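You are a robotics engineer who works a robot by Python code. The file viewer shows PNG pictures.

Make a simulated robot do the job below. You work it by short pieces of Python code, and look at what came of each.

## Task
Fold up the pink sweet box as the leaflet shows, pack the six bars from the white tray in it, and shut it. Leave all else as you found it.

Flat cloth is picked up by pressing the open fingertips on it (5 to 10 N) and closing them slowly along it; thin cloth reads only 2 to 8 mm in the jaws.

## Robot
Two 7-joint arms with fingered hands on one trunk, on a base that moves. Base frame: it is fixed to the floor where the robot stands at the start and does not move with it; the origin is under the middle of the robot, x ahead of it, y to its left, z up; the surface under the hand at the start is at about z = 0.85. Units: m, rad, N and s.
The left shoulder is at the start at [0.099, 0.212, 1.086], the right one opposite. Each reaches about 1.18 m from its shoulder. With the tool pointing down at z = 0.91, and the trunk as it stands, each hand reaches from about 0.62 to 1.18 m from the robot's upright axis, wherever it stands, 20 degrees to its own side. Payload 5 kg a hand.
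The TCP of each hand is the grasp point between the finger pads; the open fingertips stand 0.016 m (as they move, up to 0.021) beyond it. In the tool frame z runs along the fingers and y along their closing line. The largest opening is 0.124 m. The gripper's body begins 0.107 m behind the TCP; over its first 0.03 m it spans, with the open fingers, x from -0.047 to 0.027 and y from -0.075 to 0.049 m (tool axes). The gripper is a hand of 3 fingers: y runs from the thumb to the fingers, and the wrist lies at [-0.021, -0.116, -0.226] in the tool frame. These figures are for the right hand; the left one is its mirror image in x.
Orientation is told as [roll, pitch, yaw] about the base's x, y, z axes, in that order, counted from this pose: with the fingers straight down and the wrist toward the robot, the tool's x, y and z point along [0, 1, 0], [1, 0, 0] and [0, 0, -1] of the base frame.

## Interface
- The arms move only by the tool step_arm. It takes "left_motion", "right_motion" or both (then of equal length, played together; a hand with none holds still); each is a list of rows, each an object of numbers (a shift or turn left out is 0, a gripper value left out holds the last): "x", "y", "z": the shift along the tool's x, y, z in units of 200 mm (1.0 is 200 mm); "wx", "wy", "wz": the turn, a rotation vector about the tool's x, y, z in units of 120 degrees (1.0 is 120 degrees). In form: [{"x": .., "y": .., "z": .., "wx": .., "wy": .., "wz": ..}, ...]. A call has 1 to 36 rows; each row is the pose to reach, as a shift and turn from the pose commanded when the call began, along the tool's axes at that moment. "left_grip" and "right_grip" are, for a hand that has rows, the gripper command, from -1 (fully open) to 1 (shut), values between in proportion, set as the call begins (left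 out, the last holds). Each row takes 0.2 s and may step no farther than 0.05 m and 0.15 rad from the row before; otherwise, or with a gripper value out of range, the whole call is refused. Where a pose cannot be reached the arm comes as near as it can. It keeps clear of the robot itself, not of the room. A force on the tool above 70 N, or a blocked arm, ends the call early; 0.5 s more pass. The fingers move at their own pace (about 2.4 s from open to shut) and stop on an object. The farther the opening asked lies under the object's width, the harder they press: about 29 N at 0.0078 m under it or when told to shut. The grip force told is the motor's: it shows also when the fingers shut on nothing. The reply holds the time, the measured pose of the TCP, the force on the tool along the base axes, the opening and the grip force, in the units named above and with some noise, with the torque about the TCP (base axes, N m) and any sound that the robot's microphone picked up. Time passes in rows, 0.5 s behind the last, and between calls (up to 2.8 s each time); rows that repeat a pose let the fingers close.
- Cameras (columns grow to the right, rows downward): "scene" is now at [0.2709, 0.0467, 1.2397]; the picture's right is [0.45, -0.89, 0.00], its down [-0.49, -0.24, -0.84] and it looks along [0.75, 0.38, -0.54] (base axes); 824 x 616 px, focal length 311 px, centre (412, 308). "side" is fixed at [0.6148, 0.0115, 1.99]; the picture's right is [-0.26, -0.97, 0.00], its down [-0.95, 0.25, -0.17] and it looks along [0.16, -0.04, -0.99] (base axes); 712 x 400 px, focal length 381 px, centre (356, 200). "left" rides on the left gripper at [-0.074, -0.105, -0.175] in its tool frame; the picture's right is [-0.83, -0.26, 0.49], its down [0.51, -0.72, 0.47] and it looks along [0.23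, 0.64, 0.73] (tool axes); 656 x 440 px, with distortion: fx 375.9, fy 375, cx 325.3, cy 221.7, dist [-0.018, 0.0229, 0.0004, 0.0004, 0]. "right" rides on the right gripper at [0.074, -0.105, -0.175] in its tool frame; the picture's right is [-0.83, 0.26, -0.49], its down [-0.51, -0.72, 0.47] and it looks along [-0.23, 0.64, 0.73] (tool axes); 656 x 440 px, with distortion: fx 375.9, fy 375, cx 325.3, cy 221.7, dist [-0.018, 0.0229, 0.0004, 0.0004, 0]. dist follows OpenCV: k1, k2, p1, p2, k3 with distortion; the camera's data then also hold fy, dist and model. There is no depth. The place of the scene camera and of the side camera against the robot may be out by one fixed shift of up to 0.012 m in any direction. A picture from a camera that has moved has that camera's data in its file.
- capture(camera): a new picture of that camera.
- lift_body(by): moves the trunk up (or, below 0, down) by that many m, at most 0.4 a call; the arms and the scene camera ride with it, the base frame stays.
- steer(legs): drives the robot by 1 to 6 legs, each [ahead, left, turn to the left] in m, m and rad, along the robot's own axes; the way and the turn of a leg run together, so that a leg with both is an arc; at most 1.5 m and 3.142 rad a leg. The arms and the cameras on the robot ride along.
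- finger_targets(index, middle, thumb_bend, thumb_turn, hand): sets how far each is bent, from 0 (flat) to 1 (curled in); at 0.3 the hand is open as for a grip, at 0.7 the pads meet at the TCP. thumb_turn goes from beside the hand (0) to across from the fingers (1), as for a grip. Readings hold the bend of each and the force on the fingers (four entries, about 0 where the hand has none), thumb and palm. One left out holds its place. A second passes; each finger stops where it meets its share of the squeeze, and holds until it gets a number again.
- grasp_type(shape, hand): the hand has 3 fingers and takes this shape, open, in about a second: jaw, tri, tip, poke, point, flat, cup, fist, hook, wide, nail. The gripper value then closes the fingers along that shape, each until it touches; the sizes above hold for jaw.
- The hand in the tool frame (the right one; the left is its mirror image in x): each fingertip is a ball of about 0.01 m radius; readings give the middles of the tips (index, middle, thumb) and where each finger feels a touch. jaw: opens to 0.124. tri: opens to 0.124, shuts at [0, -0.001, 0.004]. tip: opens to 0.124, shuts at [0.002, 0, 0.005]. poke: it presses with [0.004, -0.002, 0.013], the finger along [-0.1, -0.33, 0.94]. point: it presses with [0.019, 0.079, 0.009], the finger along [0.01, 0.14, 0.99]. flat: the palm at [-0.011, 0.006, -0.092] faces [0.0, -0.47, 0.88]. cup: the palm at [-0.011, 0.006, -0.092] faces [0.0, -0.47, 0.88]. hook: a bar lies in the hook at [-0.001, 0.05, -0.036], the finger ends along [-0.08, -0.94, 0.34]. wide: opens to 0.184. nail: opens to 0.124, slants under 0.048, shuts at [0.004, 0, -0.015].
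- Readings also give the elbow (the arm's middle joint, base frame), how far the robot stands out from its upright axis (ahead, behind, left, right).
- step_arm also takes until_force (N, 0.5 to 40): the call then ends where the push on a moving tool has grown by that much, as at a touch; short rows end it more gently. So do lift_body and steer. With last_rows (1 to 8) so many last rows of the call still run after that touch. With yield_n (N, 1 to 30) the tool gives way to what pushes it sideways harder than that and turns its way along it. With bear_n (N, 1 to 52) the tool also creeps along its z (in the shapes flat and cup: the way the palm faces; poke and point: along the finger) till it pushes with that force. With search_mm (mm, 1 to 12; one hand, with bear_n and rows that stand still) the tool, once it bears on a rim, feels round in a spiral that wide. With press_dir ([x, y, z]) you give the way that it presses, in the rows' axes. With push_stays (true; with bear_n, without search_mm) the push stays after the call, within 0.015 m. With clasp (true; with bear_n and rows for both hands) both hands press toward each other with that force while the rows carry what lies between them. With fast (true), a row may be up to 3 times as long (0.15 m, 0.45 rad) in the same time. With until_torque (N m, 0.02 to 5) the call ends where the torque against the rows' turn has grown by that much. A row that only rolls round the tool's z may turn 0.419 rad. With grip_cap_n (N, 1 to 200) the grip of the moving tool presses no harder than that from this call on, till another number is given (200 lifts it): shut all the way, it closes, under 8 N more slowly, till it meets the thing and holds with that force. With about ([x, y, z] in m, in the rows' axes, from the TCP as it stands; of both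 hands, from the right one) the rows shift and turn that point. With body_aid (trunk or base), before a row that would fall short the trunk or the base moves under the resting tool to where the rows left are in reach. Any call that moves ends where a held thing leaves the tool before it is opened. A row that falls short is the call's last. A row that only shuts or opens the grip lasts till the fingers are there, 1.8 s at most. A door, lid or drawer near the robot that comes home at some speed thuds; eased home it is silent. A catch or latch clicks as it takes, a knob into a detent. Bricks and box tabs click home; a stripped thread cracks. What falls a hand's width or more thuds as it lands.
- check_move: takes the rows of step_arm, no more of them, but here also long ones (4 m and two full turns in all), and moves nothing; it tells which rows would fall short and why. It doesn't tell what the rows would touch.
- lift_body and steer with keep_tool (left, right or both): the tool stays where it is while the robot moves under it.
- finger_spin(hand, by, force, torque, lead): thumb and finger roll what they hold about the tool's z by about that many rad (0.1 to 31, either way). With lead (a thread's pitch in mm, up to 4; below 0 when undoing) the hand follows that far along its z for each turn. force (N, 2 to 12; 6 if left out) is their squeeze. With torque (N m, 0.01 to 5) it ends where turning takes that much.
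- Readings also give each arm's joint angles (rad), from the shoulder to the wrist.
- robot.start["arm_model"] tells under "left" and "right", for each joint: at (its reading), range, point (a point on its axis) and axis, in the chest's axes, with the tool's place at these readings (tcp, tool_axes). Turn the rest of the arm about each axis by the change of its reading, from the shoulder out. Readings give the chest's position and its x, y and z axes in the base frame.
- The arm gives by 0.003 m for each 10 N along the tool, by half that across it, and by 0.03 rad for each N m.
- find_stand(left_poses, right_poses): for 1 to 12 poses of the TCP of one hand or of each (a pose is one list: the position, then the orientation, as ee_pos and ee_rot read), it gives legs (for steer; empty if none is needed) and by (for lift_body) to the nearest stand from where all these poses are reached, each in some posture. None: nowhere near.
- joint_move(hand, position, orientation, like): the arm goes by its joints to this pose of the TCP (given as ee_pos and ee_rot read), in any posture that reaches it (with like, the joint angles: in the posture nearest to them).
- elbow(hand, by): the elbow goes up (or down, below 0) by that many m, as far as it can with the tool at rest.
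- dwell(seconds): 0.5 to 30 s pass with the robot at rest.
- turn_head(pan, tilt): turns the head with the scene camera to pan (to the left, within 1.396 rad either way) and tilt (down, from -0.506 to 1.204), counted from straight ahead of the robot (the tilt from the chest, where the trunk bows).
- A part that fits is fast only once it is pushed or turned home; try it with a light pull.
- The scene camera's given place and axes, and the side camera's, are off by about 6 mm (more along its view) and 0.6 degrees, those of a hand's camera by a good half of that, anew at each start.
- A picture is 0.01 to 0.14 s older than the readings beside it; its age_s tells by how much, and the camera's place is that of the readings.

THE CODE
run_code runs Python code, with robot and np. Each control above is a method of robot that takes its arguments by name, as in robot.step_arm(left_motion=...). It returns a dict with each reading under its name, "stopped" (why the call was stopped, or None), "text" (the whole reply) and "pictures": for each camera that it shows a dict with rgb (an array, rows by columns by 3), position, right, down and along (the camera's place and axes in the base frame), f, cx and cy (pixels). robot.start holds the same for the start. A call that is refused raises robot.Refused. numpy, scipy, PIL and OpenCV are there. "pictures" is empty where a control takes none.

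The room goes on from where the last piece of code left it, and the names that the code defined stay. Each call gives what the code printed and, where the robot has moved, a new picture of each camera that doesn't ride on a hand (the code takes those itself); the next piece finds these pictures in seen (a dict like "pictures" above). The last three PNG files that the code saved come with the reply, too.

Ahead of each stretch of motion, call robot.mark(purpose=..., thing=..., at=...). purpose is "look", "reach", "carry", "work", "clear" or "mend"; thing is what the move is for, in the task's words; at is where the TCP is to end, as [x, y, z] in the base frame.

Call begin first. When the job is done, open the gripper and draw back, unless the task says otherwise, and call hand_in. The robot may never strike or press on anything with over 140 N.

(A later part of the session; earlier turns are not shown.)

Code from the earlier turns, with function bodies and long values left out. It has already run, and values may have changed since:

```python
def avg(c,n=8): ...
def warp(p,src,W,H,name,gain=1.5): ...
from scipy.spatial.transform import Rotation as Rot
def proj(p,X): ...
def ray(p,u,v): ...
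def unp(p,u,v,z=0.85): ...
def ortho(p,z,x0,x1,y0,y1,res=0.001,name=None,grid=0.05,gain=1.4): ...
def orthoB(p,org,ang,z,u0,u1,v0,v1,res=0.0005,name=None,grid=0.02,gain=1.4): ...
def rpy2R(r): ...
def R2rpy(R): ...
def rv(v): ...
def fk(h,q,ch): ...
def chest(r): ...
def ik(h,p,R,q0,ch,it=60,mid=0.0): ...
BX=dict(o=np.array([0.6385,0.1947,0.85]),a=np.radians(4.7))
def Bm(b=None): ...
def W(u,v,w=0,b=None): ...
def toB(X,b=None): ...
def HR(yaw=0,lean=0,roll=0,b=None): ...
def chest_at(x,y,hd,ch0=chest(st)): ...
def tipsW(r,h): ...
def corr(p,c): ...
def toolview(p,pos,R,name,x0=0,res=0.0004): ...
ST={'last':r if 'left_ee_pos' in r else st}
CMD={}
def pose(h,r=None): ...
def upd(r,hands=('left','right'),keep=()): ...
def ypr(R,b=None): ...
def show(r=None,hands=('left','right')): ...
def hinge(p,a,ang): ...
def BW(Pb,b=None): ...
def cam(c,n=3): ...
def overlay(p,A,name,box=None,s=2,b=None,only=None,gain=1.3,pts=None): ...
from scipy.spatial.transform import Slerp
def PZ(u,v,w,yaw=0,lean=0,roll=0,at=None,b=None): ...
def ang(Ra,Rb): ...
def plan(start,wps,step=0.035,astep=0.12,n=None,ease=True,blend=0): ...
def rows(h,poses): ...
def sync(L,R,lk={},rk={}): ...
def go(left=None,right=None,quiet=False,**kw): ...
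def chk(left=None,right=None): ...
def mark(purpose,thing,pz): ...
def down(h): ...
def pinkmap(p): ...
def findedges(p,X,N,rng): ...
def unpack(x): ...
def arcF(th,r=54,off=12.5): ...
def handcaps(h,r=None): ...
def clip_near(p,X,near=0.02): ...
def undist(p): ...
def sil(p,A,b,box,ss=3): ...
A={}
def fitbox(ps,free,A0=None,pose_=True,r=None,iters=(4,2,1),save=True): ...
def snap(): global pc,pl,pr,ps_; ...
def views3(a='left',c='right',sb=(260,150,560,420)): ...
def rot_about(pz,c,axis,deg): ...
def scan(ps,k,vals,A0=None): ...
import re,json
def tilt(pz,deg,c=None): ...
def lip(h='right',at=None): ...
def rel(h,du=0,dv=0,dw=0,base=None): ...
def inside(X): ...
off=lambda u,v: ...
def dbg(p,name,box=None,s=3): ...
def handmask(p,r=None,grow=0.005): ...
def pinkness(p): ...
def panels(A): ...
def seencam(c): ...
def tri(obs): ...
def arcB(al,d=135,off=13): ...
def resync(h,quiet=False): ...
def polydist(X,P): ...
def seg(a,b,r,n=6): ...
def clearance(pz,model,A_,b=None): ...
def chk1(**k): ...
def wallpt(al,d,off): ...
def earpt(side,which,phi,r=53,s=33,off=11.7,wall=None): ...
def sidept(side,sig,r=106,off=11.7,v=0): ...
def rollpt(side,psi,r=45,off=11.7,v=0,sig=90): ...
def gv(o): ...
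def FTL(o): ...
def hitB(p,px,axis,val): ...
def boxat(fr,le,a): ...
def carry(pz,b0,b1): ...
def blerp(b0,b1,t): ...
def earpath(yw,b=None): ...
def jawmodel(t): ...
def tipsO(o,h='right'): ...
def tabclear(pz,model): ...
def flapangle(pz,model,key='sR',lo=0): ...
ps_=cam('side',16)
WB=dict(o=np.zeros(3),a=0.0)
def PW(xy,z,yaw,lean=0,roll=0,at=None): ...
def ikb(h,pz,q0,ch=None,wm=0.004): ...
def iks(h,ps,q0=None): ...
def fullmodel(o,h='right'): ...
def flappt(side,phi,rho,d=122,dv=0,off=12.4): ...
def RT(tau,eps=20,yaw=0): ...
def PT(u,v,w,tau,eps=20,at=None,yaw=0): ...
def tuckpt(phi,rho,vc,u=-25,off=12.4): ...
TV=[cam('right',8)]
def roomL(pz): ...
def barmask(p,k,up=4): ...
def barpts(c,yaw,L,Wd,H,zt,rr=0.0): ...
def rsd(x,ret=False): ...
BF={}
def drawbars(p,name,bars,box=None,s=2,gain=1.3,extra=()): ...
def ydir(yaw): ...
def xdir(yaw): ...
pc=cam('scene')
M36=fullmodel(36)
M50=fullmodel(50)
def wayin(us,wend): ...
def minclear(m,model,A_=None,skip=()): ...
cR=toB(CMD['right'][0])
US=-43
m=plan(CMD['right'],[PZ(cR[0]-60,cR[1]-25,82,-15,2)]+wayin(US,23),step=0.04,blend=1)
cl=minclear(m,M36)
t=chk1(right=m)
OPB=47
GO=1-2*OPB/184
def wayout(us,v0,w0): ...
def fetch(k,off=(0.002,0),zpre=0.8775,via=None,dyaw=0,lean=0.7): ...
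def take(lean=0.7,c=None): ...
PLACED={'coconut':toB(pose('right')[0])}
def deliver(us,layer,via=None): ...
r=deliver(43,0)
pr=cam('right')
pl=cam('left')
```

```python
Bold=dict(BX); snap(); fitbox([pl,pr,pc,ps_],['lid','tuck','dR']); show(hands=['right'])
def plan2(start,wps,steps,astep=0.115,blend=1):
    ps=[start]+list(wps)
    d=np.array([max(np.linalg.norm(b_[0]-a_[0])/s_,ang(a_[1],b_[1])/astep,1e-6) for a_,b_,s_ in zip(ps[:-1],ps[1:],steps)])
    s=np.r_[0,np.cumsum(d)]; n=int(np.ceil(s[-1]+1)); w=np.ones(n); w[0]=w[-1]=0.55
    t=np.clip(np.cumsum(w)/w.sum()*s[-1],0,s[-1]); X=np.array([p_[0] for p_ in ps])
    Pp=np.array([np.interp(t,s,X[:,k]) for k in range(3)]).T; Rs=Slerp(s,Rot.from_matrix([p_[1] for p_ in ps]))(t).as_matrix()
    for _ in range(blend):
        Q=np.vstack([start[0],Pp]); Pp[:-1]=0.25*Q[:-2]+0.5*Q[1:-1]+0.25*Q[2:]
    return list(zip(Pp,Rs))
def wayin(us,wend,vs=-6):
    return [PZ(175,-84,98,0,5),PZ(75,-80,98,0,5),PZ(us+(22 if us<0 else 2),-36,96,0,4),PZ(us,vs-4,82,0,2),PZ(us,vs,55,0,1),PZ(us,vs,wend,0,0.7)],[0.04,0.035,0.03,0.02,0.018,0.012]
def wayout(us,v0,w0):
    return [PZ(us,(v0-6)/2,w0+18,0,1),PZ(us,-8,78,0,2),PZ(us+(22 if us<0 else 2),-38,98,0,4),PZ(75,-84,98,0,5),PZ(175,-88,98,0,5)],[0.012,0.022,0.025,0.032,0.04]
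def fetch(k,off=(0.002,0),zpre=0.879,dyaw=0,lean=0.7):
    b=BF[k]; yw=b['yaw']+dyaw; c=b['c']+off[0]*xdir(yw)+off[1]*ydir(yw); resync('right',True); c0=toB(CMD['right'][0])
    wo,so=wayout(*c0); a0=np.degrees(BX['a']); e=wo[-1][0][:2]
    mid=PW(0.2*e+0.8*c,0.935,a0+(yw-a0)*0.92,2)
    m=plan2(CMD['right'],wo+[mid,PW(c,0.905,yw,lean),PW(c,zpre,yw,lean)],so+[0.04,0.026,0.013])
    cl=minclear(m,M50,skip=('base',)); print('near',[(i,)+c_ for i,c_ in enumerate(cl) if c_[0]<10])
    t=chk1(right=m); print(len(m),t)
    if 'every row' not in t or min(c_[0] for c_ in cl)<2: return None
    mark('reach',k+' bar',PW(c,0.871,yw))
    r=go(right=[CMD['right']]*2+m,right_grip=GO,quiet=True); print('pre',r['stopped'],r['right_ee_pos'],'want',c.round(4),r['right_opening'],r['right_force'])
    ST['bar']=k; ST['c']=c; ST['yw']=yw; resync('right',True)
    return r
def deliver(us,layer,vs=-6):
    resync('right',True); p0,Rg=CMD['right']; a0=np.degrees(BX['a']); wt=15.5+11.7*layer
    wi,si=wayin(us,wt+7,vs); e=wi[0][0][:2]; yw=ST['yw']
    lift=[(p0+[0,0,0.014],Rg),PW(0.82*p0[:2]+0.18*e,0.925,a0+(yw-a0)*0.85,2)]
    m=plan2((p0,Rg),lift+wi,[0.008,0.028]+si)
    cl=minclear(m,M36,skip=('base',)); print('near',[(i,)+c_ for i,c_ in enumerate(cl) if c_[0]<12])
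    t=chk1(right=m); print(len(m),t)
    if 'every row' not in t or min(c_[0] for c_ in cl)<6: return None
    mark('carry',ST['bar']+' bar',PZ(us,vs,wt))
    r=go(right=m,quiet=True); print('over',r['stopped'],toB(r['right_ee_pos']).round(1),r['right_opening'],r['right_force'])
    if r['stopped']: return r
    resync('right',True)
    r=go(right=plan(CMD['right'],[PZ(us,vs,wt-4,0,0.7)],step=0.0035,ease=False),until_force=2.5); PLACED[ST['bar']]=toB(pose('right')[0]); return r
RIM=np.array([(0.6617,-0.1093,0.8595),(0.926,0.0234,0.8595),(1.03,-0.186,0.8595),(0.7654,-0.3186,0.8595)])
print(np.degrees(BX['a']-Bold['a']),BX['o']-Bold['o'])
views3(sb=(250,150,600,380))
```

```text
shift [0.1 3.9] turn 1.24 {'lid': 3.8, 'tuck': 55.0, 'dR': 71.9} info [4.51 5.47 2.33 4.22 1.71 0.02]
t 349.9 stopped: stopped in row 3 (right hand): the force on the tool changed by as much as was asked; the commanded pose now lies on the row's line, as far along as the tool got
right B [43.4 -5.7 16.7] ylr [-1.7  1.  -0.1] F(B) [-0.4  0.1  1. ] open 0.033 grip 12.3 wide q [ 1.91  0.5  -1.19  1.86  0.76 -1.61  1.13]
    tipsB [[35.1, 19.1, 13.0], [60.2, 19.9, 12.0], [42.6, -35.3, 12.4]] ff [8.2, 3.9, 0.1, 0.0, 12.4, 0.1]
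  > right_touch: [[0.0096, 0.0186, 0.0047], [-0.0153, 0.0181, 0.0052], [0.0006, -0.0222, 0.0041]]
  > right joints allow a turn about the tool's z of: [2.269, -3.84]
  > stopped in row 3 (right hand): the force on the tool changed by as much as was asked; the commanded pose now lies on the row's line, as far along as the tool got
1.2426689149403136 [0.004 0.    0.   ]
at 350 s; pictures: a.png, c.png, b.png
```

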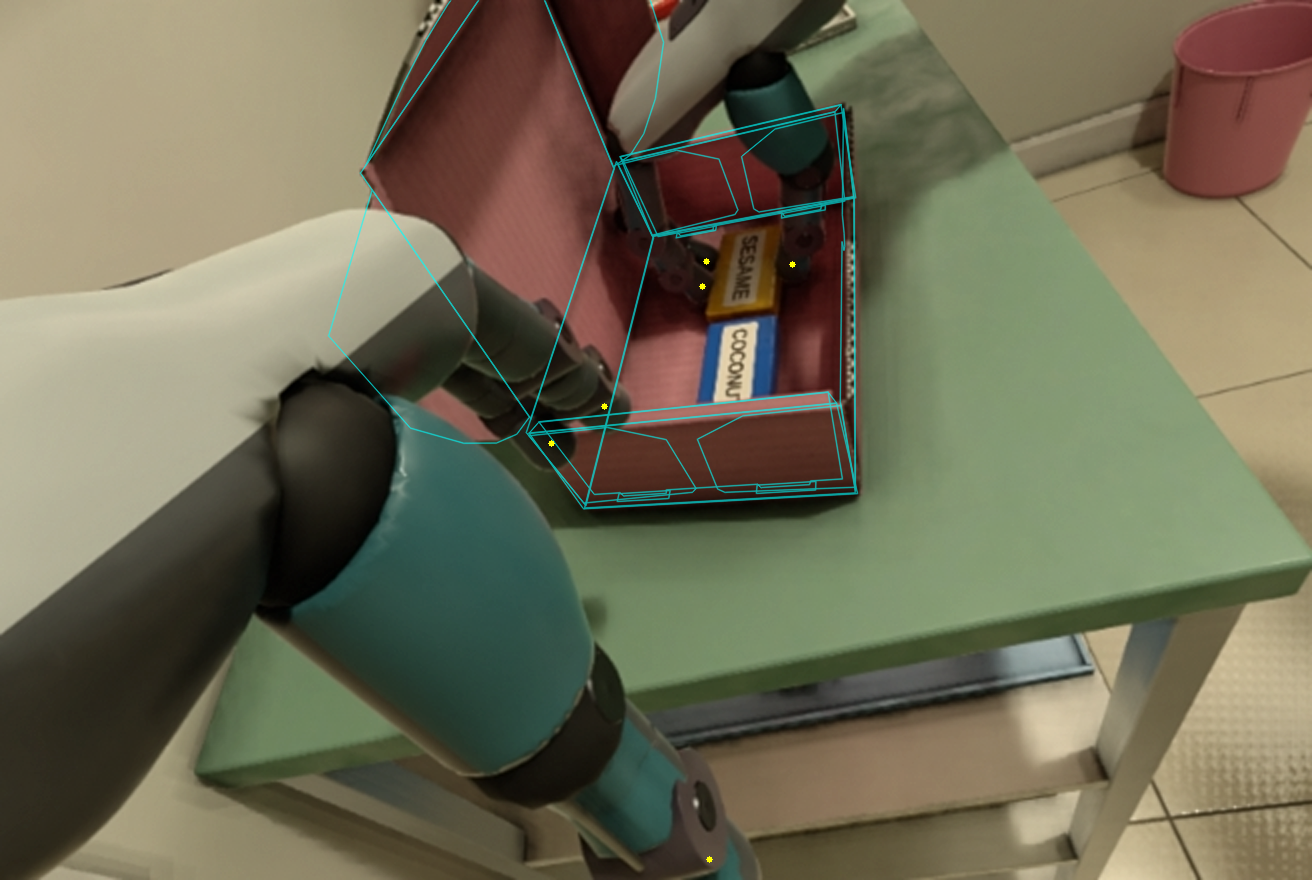

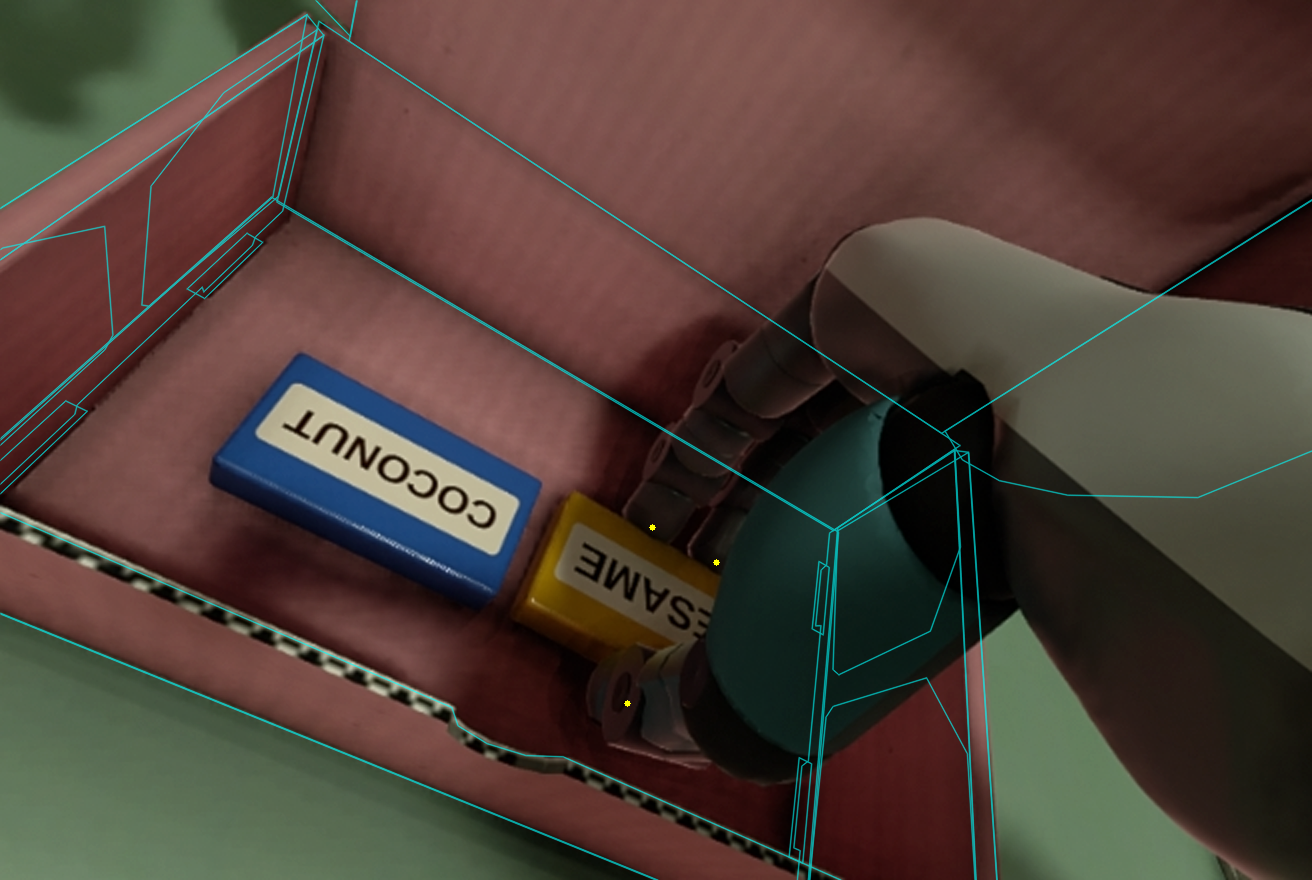

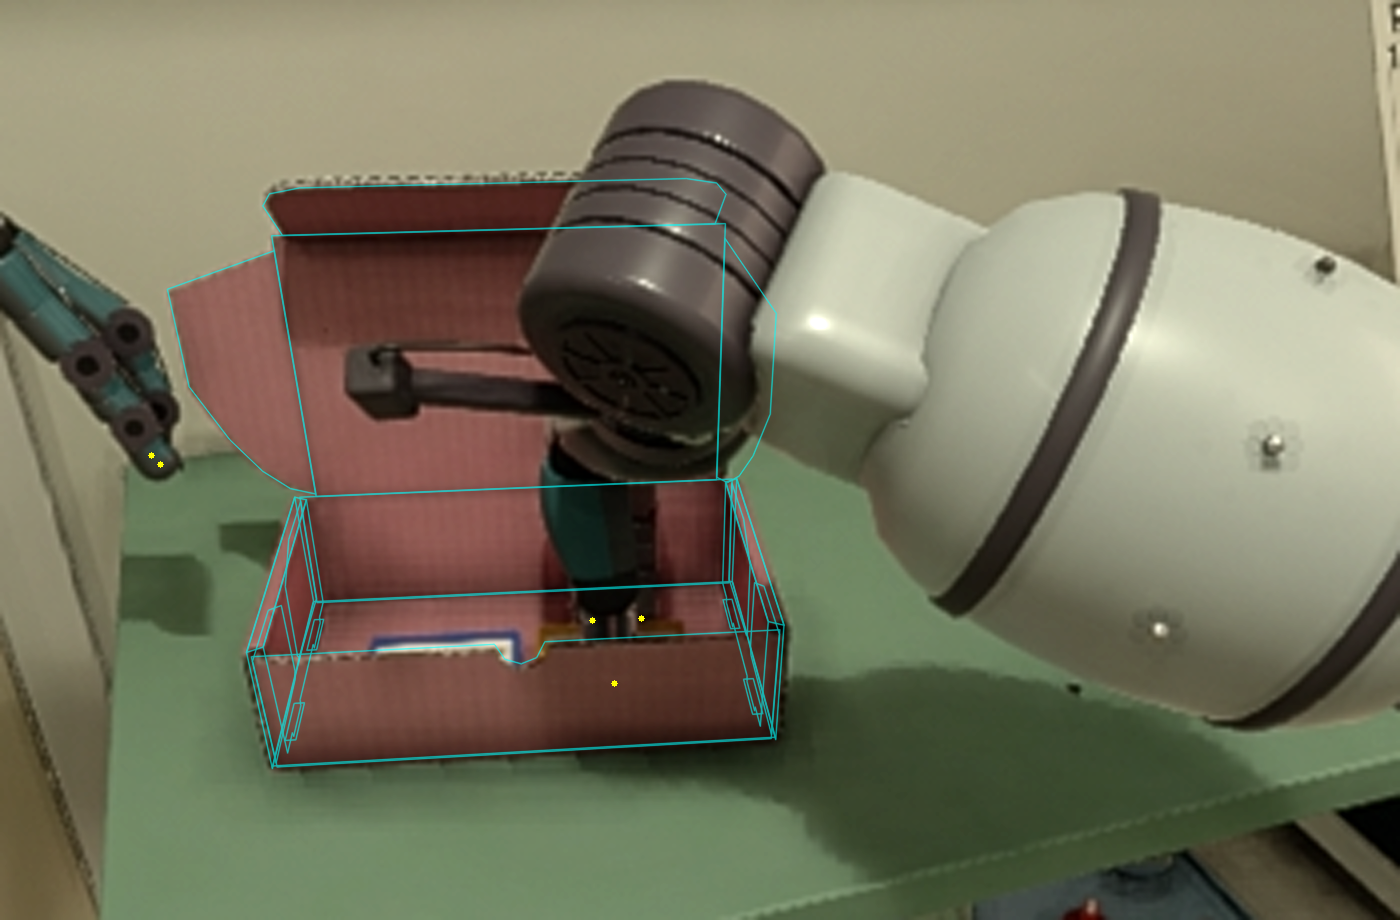

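```python
A['dR']=93
r=fetch('pistachio',off=(0.001,0.0045),zpre=0.882)
pr=cam('right',6); T=tipsW(ST['last'],'right')
def ring(c,r_,z): return np.array([np.r_[c[:2]+r_*ydir(a_),z] for a_ in range(0,360,45)])
drawbars(pr,'a.png',[BF['pistachio']],s=5,box=(200,210,460,440),gain=1.6,extra=[RIM]+[ring(t_,0.0087,0.8595) for t_ in T])
pl=cam('left'); overlay(pl,A,'b.png')
```

```text
near [(1, 6.1, 'th', 'f'), (2, 8.8, 'th', 'f'), (4, 8.5, 'th', 'f')]
19 every row is in reach
pre None [0.7232, -0.1251, 0.8799] want [ 0.719 -0.124] 0.0465 [-1.1, -1.0, 3.4]
at 355 s; pictures: scene, side, a.png, b.png
```

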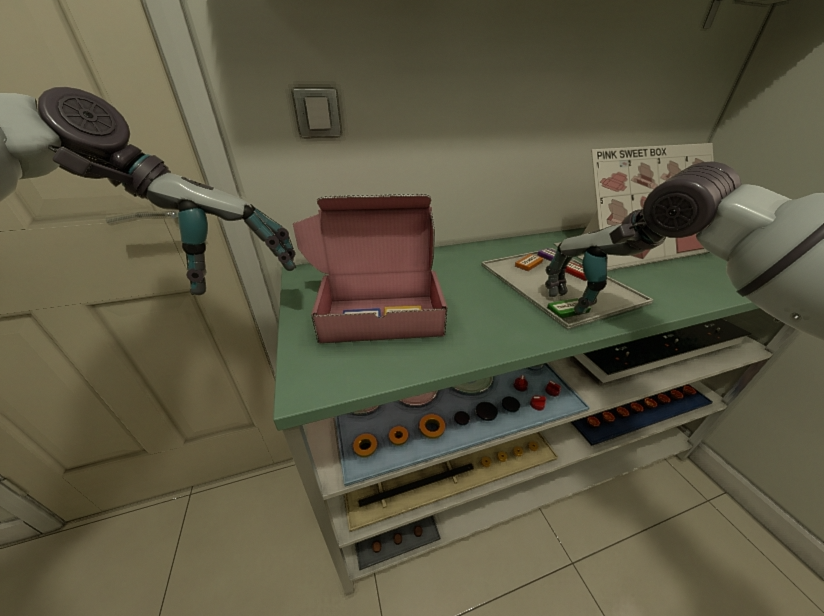

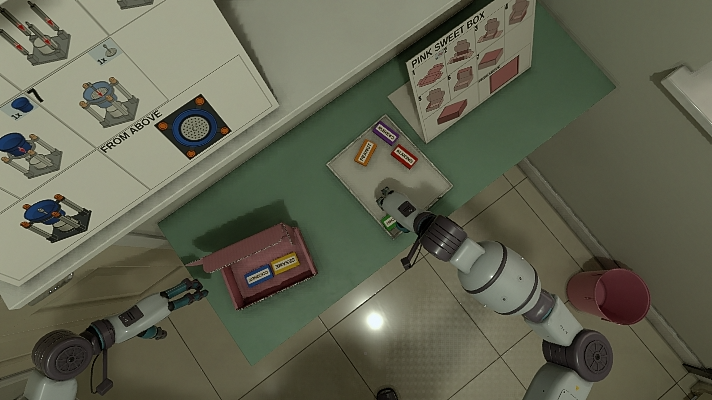

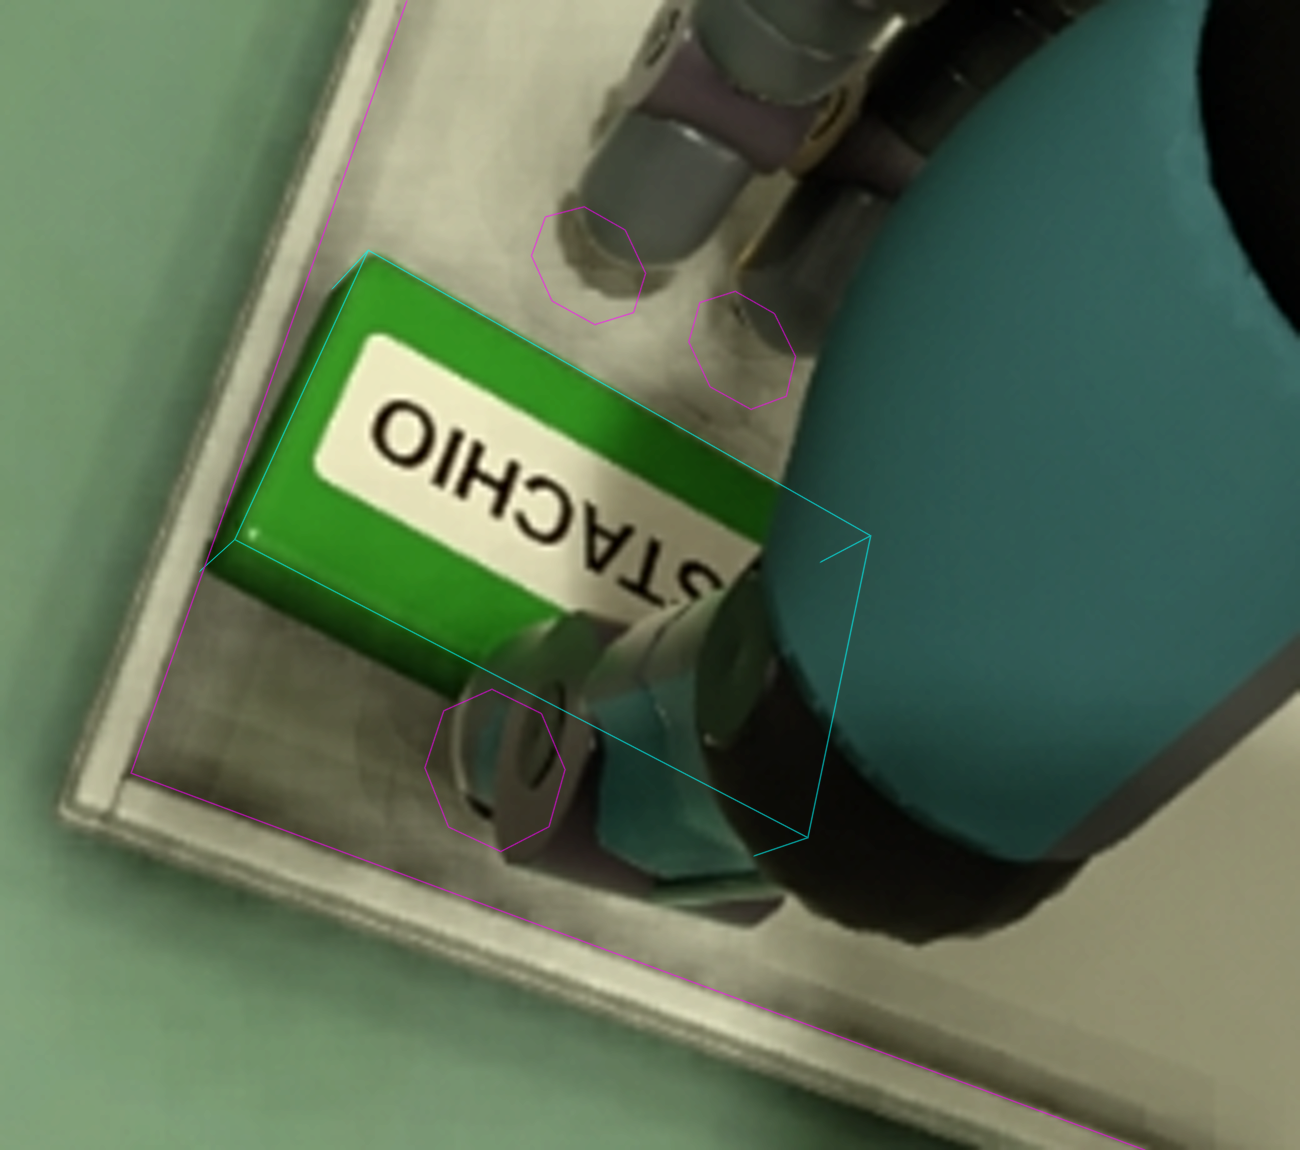

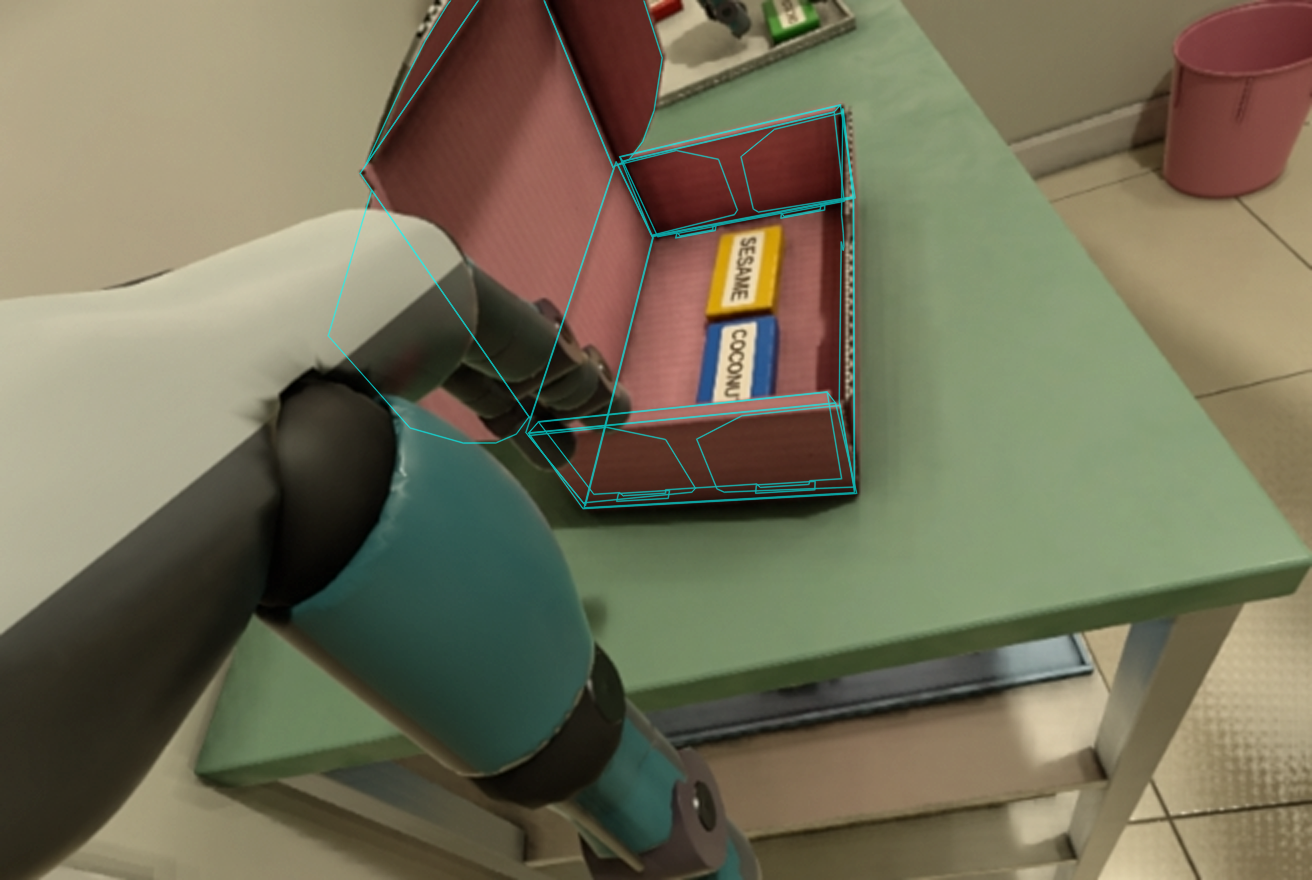

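```python
resync('right'); print(CMD['right'][0])
yw=ST['yw']; c=ST['c']-0.0012*ydir(yw)
mark('reach','pistachio bar',PW(c,0.871,yw))
m=[PW(c,0.8825,yw,0.7)]+plan(PW(c,0.8825,yw,0.7),[PW(c,0.866,yw,0.7)],step=0.0035,ease=False)
r=go(right=m,until_force=2.5,quiet=True); z=r['right_ee_pos'][2]; print('touch',r['stopped'],r['right_ee_pos'],r['right_force'],r['right_touch'])
def shut(c,z,yw,lean=0.7):
    resync('right',True); g=(np.r_[c,min(z-0.001,0.8705)],HR(yw,lean,0,WB))
    return go(right=[g]*3,right_grip=1,grip_cap_n=12)
if r['stopped'] and z<0.8730: r=shut(c,z,yw)
pr=cam('right',4); T=tipsW(ST['last'],'right')
drawbars(pr,'a.png',[BF['pistachio']],s=5,box=(200,210,460,440),gain=1.6,extra=[RIM]+[ring(t_,0.0087,0.8595) for t_ in T])
```

```text
right cmd [382.9  -7.6  24.3] [12.5  1.6  0.1] meas [383.9  -7.9  26.3] [12.6  0.7  0.4] res 0.001
[ 0.723 -0.124  0.878]
Traceback (most recent call last):
  File "code154", line 5, in <module>
    r=go(right=m,until_force=2.5,quiet=True); z=r['right_ee_pos'][2]; print('touch',r['stopped'],r['right_ee_pos'],r['right_force'],r['right_touch'])
                                                                                                                                    ~^^^^^^^^^^^^^^^
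KeyError: 'right_touch'
at 357 s; pictures: scene, side
```

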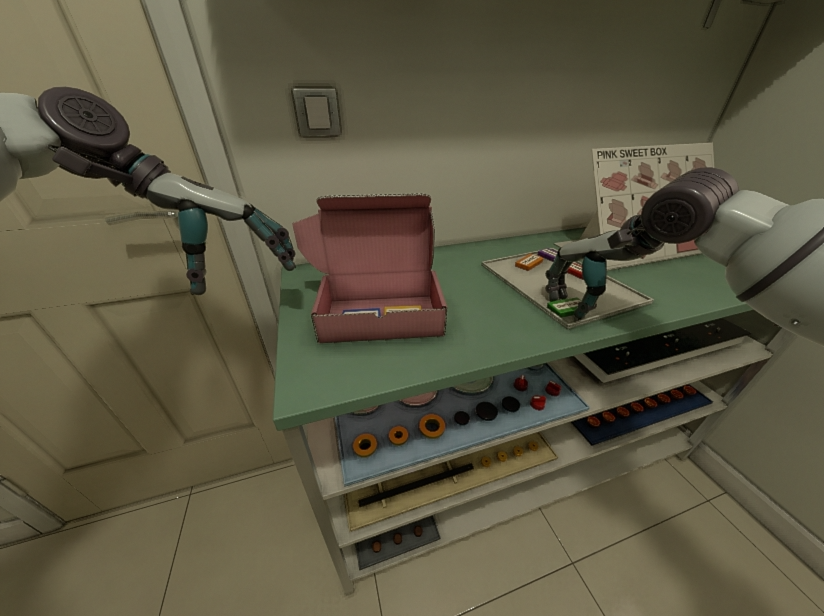

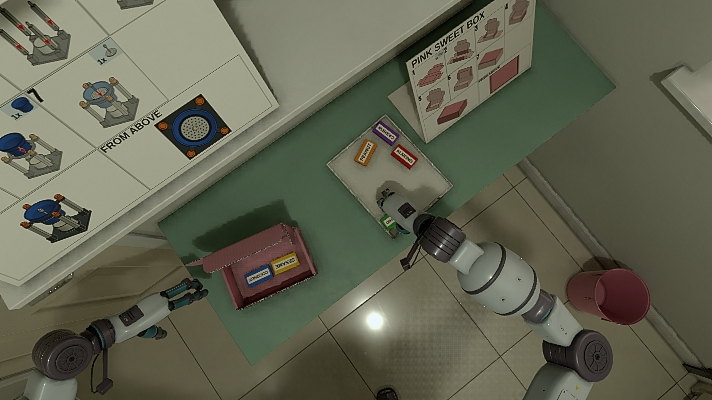

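```python
r=ST['last']; print(r['stopped'],r['right_ee_pos'],r['right_force'])
def tipsAt(h,row):
    t=robot.check_move(**{h+'_motion':[row]})['text']; return np.array(json.loads(re.search(r'\[\[.*\]\]',t).group(0)))
T0=tipsAt('right',{})
for row in ({'x':5},{'y':5},{'z':-5}):
    try: d=(tipsAt('right',row)-T0).mean(0); print(row,d.round(4),np.linalg.norm(d).round(4))
    except Exception as e: print(row,repr(e)[:200])
print(pose('right')[1].T.round(4))
```

```text
stopped in row 6 (right hand): the force on the tool changed by as much as was asked; the commanded pose now lies on the row's line, as far along as the tool got [0.7186, -0.1244, 0.8716] [0.3, -0.2, 0.1]
{'x': 5} [-0.362  0.932  0.01 ] 0.9998
{'y': 5} [ 0.932  0.362 -0.002] 1.0001
{'z': -5} [ 0.006 -0.009  1.   ] 0.9997
[[-0.363  0.931  0.012]
 [ 0.932  0.363  0.   ]
 [-0.004  0.011 -1.   ]]
at 357 s; pictures: scene, side
```

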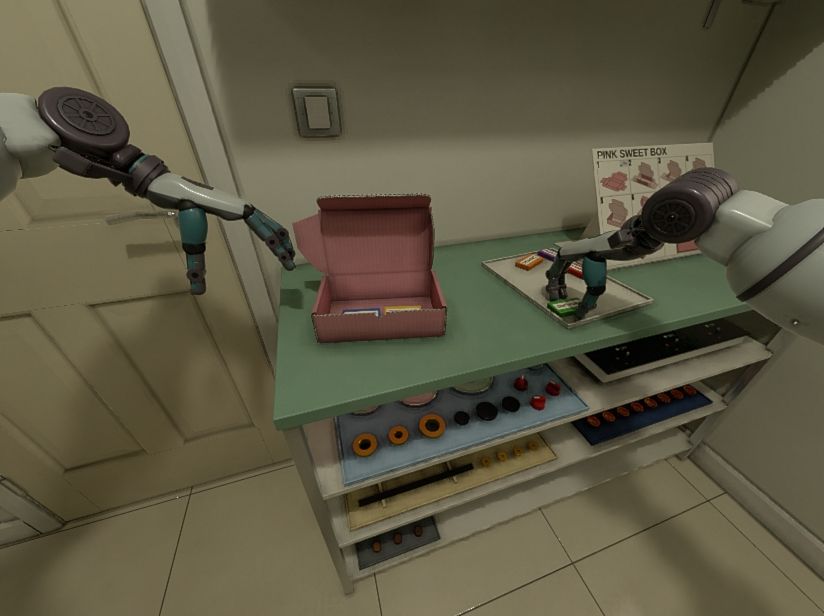

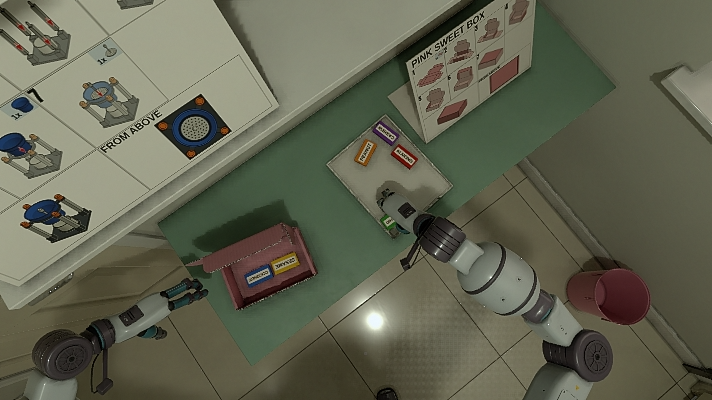

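```python
def resync(h,quiet=False):
    T0=tipsAt(h,{}); D=np.array([(tipsAt(h,{k:5})-T0).mean(0) for k in 'xyz']).T
    U,_,Vt=np.linalg.svd(D); R=U@Vt
    p=np.vstack([T0]+[tipsAt(h,{k:1.5}) for k in('wx','wy','wz')]).mean(0); CMD[h]=(p,R)
    if not quiet: print(h,'cmd',toB(p).round(1),ypr(R).round(1),'meas',toB(pose(h)[0]).round(1),ypr(pose(h)[1]).round(1))
def shut(c,z,yw,lean=0.7):
    resync('right',True); g=(np.r_[c,min(z-0.001,0.8705)],HR(yw,lean,0,WB))
    return go(right=[g]*3,right_grip=1,grip_cap_n=12)
def held(r): 
    f=r['right_finger forces']; return 0.030<r['right_opening']<0.038 and f[4]>6 and f[0]+f[1]>5 and min(f[0],f[1])>0.8
r=shut(c,0.8716,yw)
pr=cam('right',2); drawbars(pr,'c.png',[BF['pistachio']],s=4,box=(200,210,460,440),gain=1.6,extra=[RIM])
if held(r):
    r=deliver(-42.5,1,-6.5)
    pr=cam('right'); pl=cam('left'); overlay(pr,None,'a.png',gain=1.8); overlay(pl,A,'b.png')
```

```text
t 358.8 stopped: None
right B [382.6 -12.5  18.1] ylr [11.9  0.7  0.1] F(B) [ 0.3 -0.2  2.7] open 0.0357 grip 11.4 wide q [ 1.77  1.06 -0.98  1.8   1.17 -1.2   0.38]
    tipsB [[369.0, 12.3, 14.0], [392.2, 17.0, 13.8], [388.3, -40.4, 15.0]] ff [6.5, 3.9, 0.1, 0.0, 13.1, 0.0]
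  > right_touch: [[0.0071, 0.0184, 0.005], [-0.0163, 0.0195, 0.005], [0.0011, -0.0226, 0.0057]]
  > right joints allow a turn about the tool's z of: [2.618, -3.142]
near [(19, 11.7, 'th', 'f'), (20, 11.5, 'th', 'f')]
21 every row is in reach
over None [-42.3  -5.5  33.8] 0.0358 [-0.4, -0.1, -0.5]
t 365.6 stopped: stopped in row 4 (right hand): the force on the tool changed by as much as was asked; the commanded pose now lies on the row's line, as far along as the tool got
right B [-43.6  -6.3  30.2] ylr [-0.1  0.6  0.2] F(B) [ 0.2 -0.3 -0.4] open 0.0358 grip 11.5 wide q [ 1.94  0.34 -1.2   1.78  0.74 -1.66  1.16]
    tipsB [[-51.8, 20.0, 25.4], [-28.1, 20.6, 25.9], [-43.9, -34.7, 27.2]] ff [6.7, 4.1, 0.0, 0.0, 10.8, 0.0]
  > right_touch: [[0.0076, 0.0189, 0.0059], [-0.0156, 0.0193, 0.0047], [0.0, -0.0212, 0.0025]]
  > right joints allow a turn about the tool's z of: [2.269, -3.84]
  > stopped in row 4 (right hand): the force on the tool changed by as much as was asked; the commanded pose now lies on the row's line, as far along as the tool got
at 366 s; pictures: scene, side, c.png, a.png, b.png
```

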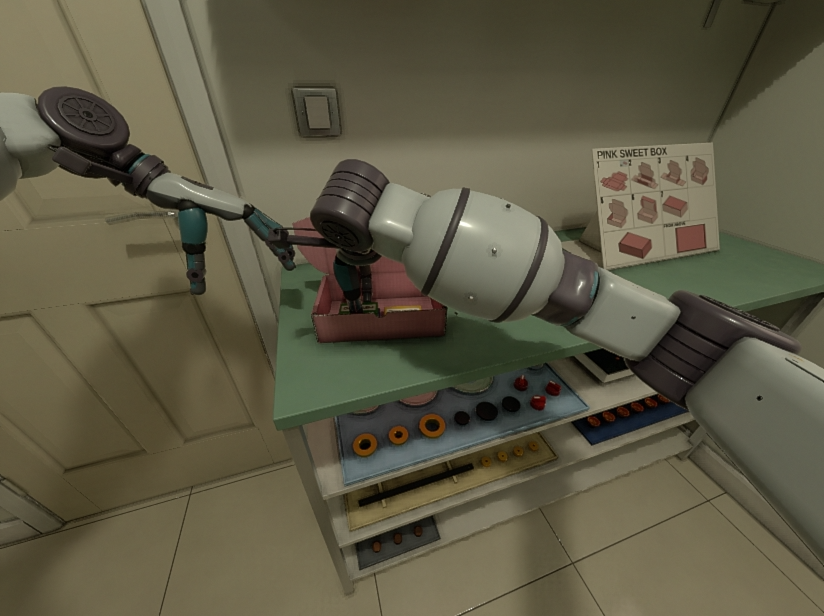

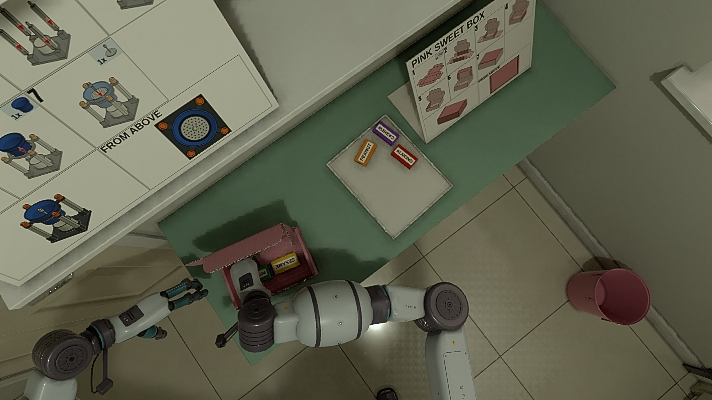

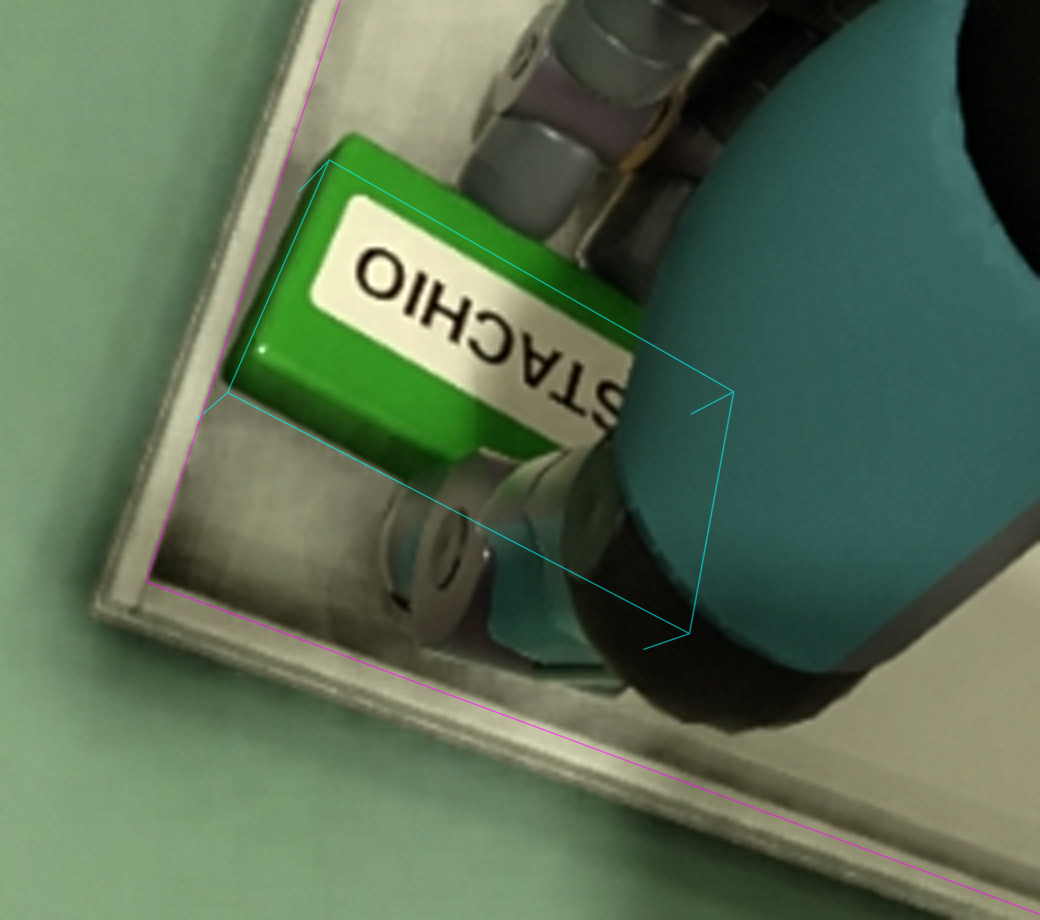

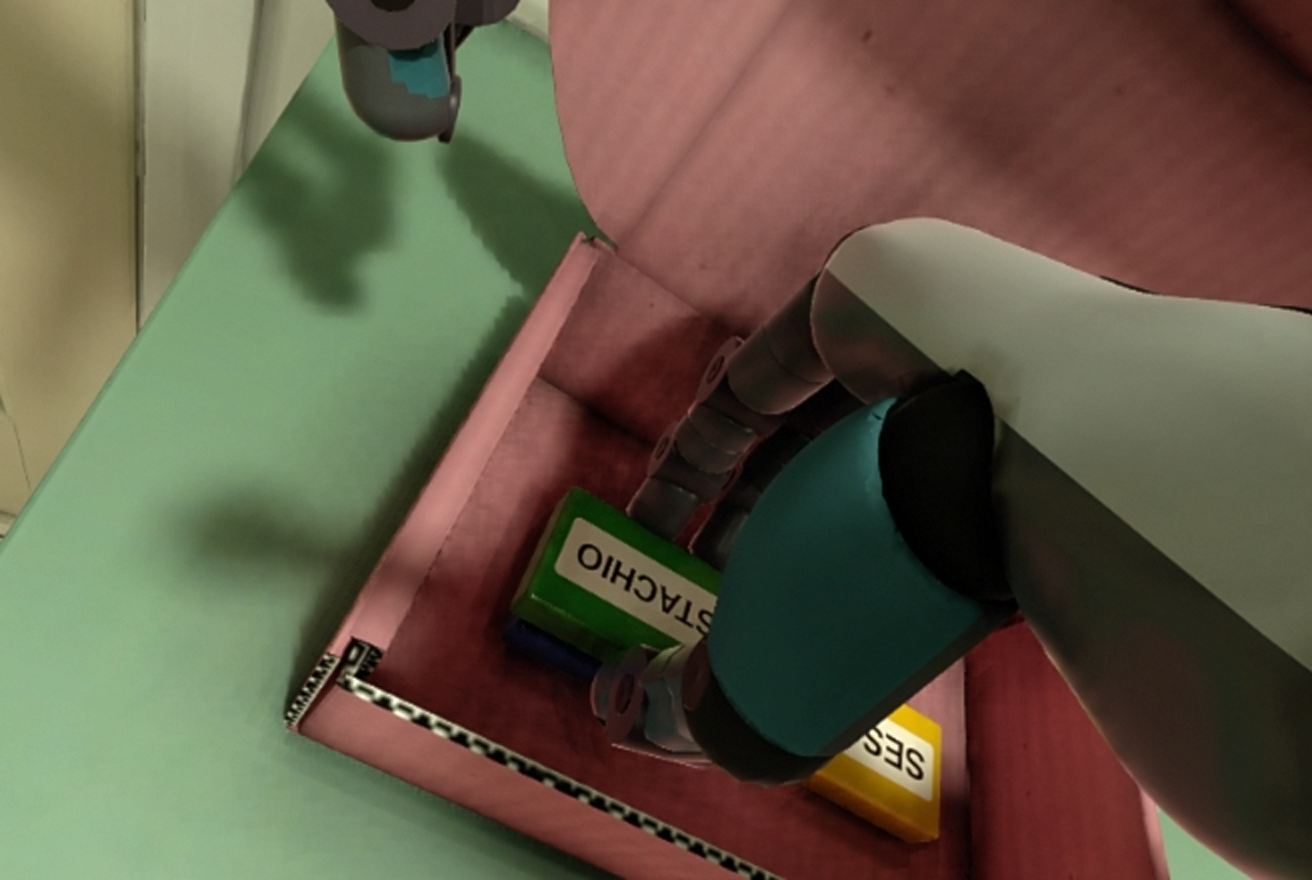

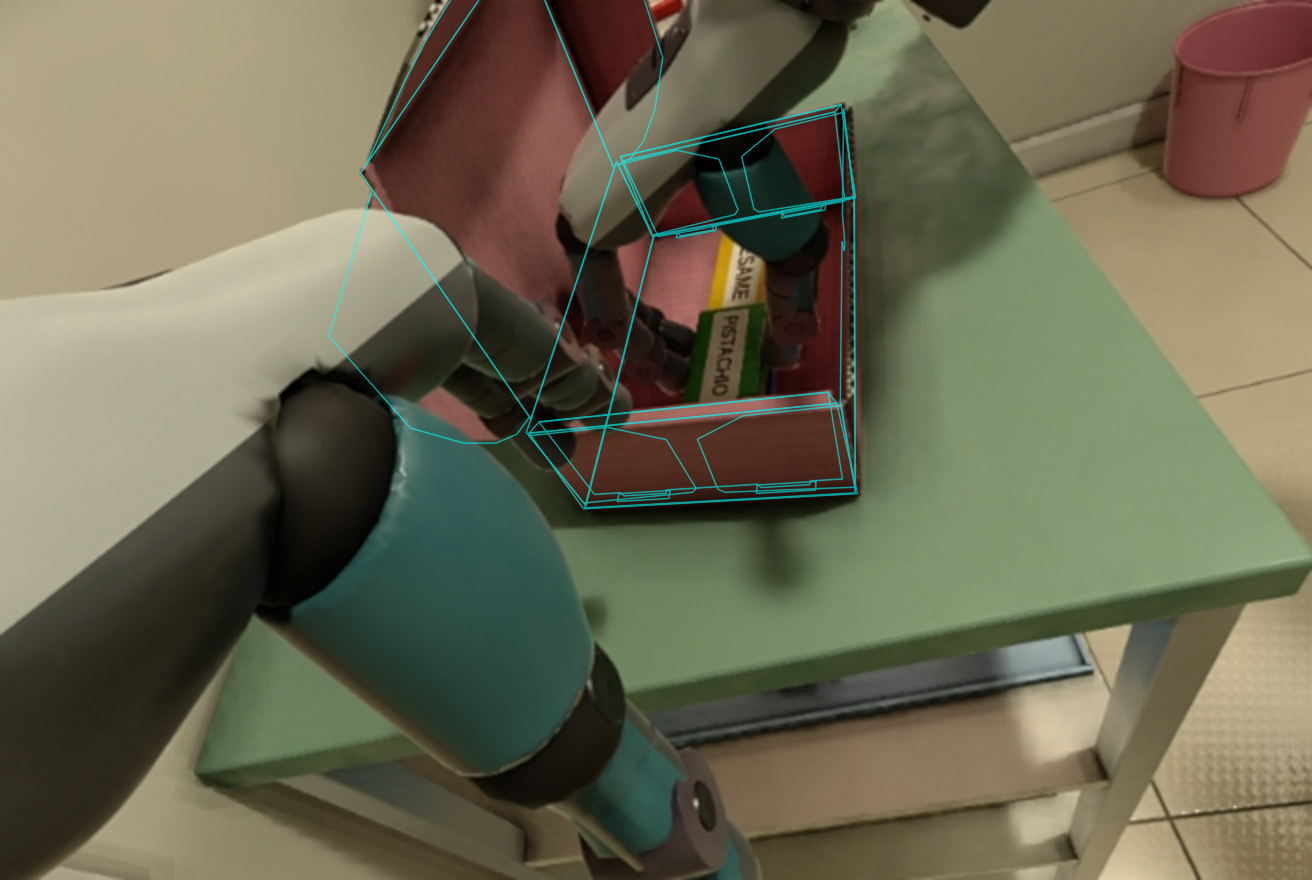

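```python
def fetch(k,off=(0.002,0),zpre=0.879,dyaw=0,lean=0.7,top=(0,0)):
    b=BF[k]; yw=b['yaw']+dyaw; c=b['c']+off[0]*xdir(yw)+off[1]*ydir(yw); resync('right',True)
    s0=(CMD['right'][0]-[0,0,0.0012 if ST['last']['right_force'][2]<0.5 else 0],CMD['right'][1]); c0=toB(s0[0])
    wo,so=wayout(*c0); a0=np.degrees(BX['a']); e=wo[-1][0][:2]
    mid=PW(0.2*e+0.8*c,0.935,a0+(yw-a0)*0.92,2+top[1])
    m=plan2(s0,wo+[mid,PW(c+top[0]*ydir(yw),0.905,yw,lean),PW(c,zpre,yw,lean)],so+[0.04,0.026,0.013])
    cl=minclear(m,M50,skip=('base',)); print('near',[(i,)+c_ for i,c_ in enumerate(cl) if c_[0]<8])
    t=chk1(right=m); print(len(m),t)
    if 'every row' not in t or min(c_[0] for c_ in cl)<2: return None
    mark('reach',k+' bar',PW(c,0.871,yw))
    r=go(right=[s0]*2+m,right_grip=GO,quiet=True); print('pre',r['stopped'],r['right_ee_pos'],'want',c.round(4),r['right_opening'],r['right_force'])
    ST['bar']=k; ST['c']=c; ST['yw']=yw; resync('right',True)
    return r
def take(c=None,lean=0.7):
    c=ST['c'] if c is None else c; yw=ST['yw']
    r=go(right=plan(CMD['right'],[PW(c,0.866,yw,lean)],step=0.0035,ease=False),until_force=2.5,quiet=True); z=r['right_ee_pos'][2]; print('touch',r['stopped'] is not None,r['right_ee_pos'],r['right_force'])
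    if not r['stopped'] or z>0.8732: return None
    return shut(c,z,yw,lean)
r=fetch('peanut',off=(0.003,-0.0005))
if r and not r['stopped'] and abs(r['right_force'][2])<2: r=take()
else: r=None
pr=cam('right',2); drawbars(pr,'c.png',BF.values(),s=2,gain=1.5,extra=[RIM])
if r and held(r):
    r=deliver(43,1,-6)
pr=cam('right'); pl=cam('left'); overlay(pr,None,'a.png',gain=1.8); overlay(pl,A,'b.png')
```

```text
near [(0, 5.9, 'th', 'f'), (1, 6.8, 'th', 'f')]
24 every row is in reach
pre None [0.929, -0.0941, 0.8799] want [ 0.927 -0.094] 0.0459 [-0.8, 1.0, 0.8]
touch True [0.9257, -0.0942, 0.8712] [0.5, 0.2, 0.6]
t 373.9 stopped: None
right B [386.7 196.8  17.7] ylr [38.3  0.6  0. ] F(B) [ 0.2 -0.1  0.2] open 0.0359 grip 11.8 wide q [ 2.    0.55 -0.96  0.81  1.46 -1.25 -0.63]
    tipsB [[362.9, 212.0, 12.9], [383.0, 227.7, 13.1], [404.0, 174.8, 13.8]] ff [6.6, 4.4, 0.0, 0.0, 11.9, 0.1]
  > right_touch: [[0.0092, 0.0197, 0.004], [-0.0147, 0.0201, 0.005], [-0.0001, -0.0207, 0.0038]]
  > right joints allow a turn about the tool's z of: [2.443, -0.349]
near []
23 every row is in reach
over None [43.5 -5.7 34.7] 0.0357 [0.7, 0.5, -0.3]
t 380.3 stopped: stopped in row 4 (right hand): the force on the tool changed by as much as was asked; the commanded pose now lies on the row's line, as far along as the tool got
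right B [42.6 -7.  29.5] ylr [ 0.1  0.6 -0.2] F(B) [-0.9 -0.7 -0.8] open 0.0357 grip 11.5 wide q [ 1.92  0.49 -1.16  1.86  0.79 -1.62  1.08]
    tipsB [[33.3, 19.6, 24.6], [58.8, 19.5, 24.9], [42.6, -35.0, 25.6]] ff [6.8, 4.5, 0.0, 0.0, 11.0, 0.0]
  > right_touch: [[0.0092, 0.02, 0.0043], [-0.016, 0.0186, 0.0046], [-0.0003, -0.02, 0.0036]]
  > right joints allow a turn about the tool's z of: [2.094, -3.84]
  > stopped in row 4 (right hand): the force on the tool changed by as much as was asked; the commanded pose now lies on the row's line, as far along as the tool got
at 380 s; pictures: scene, side, c.png, a.png, b.png
```

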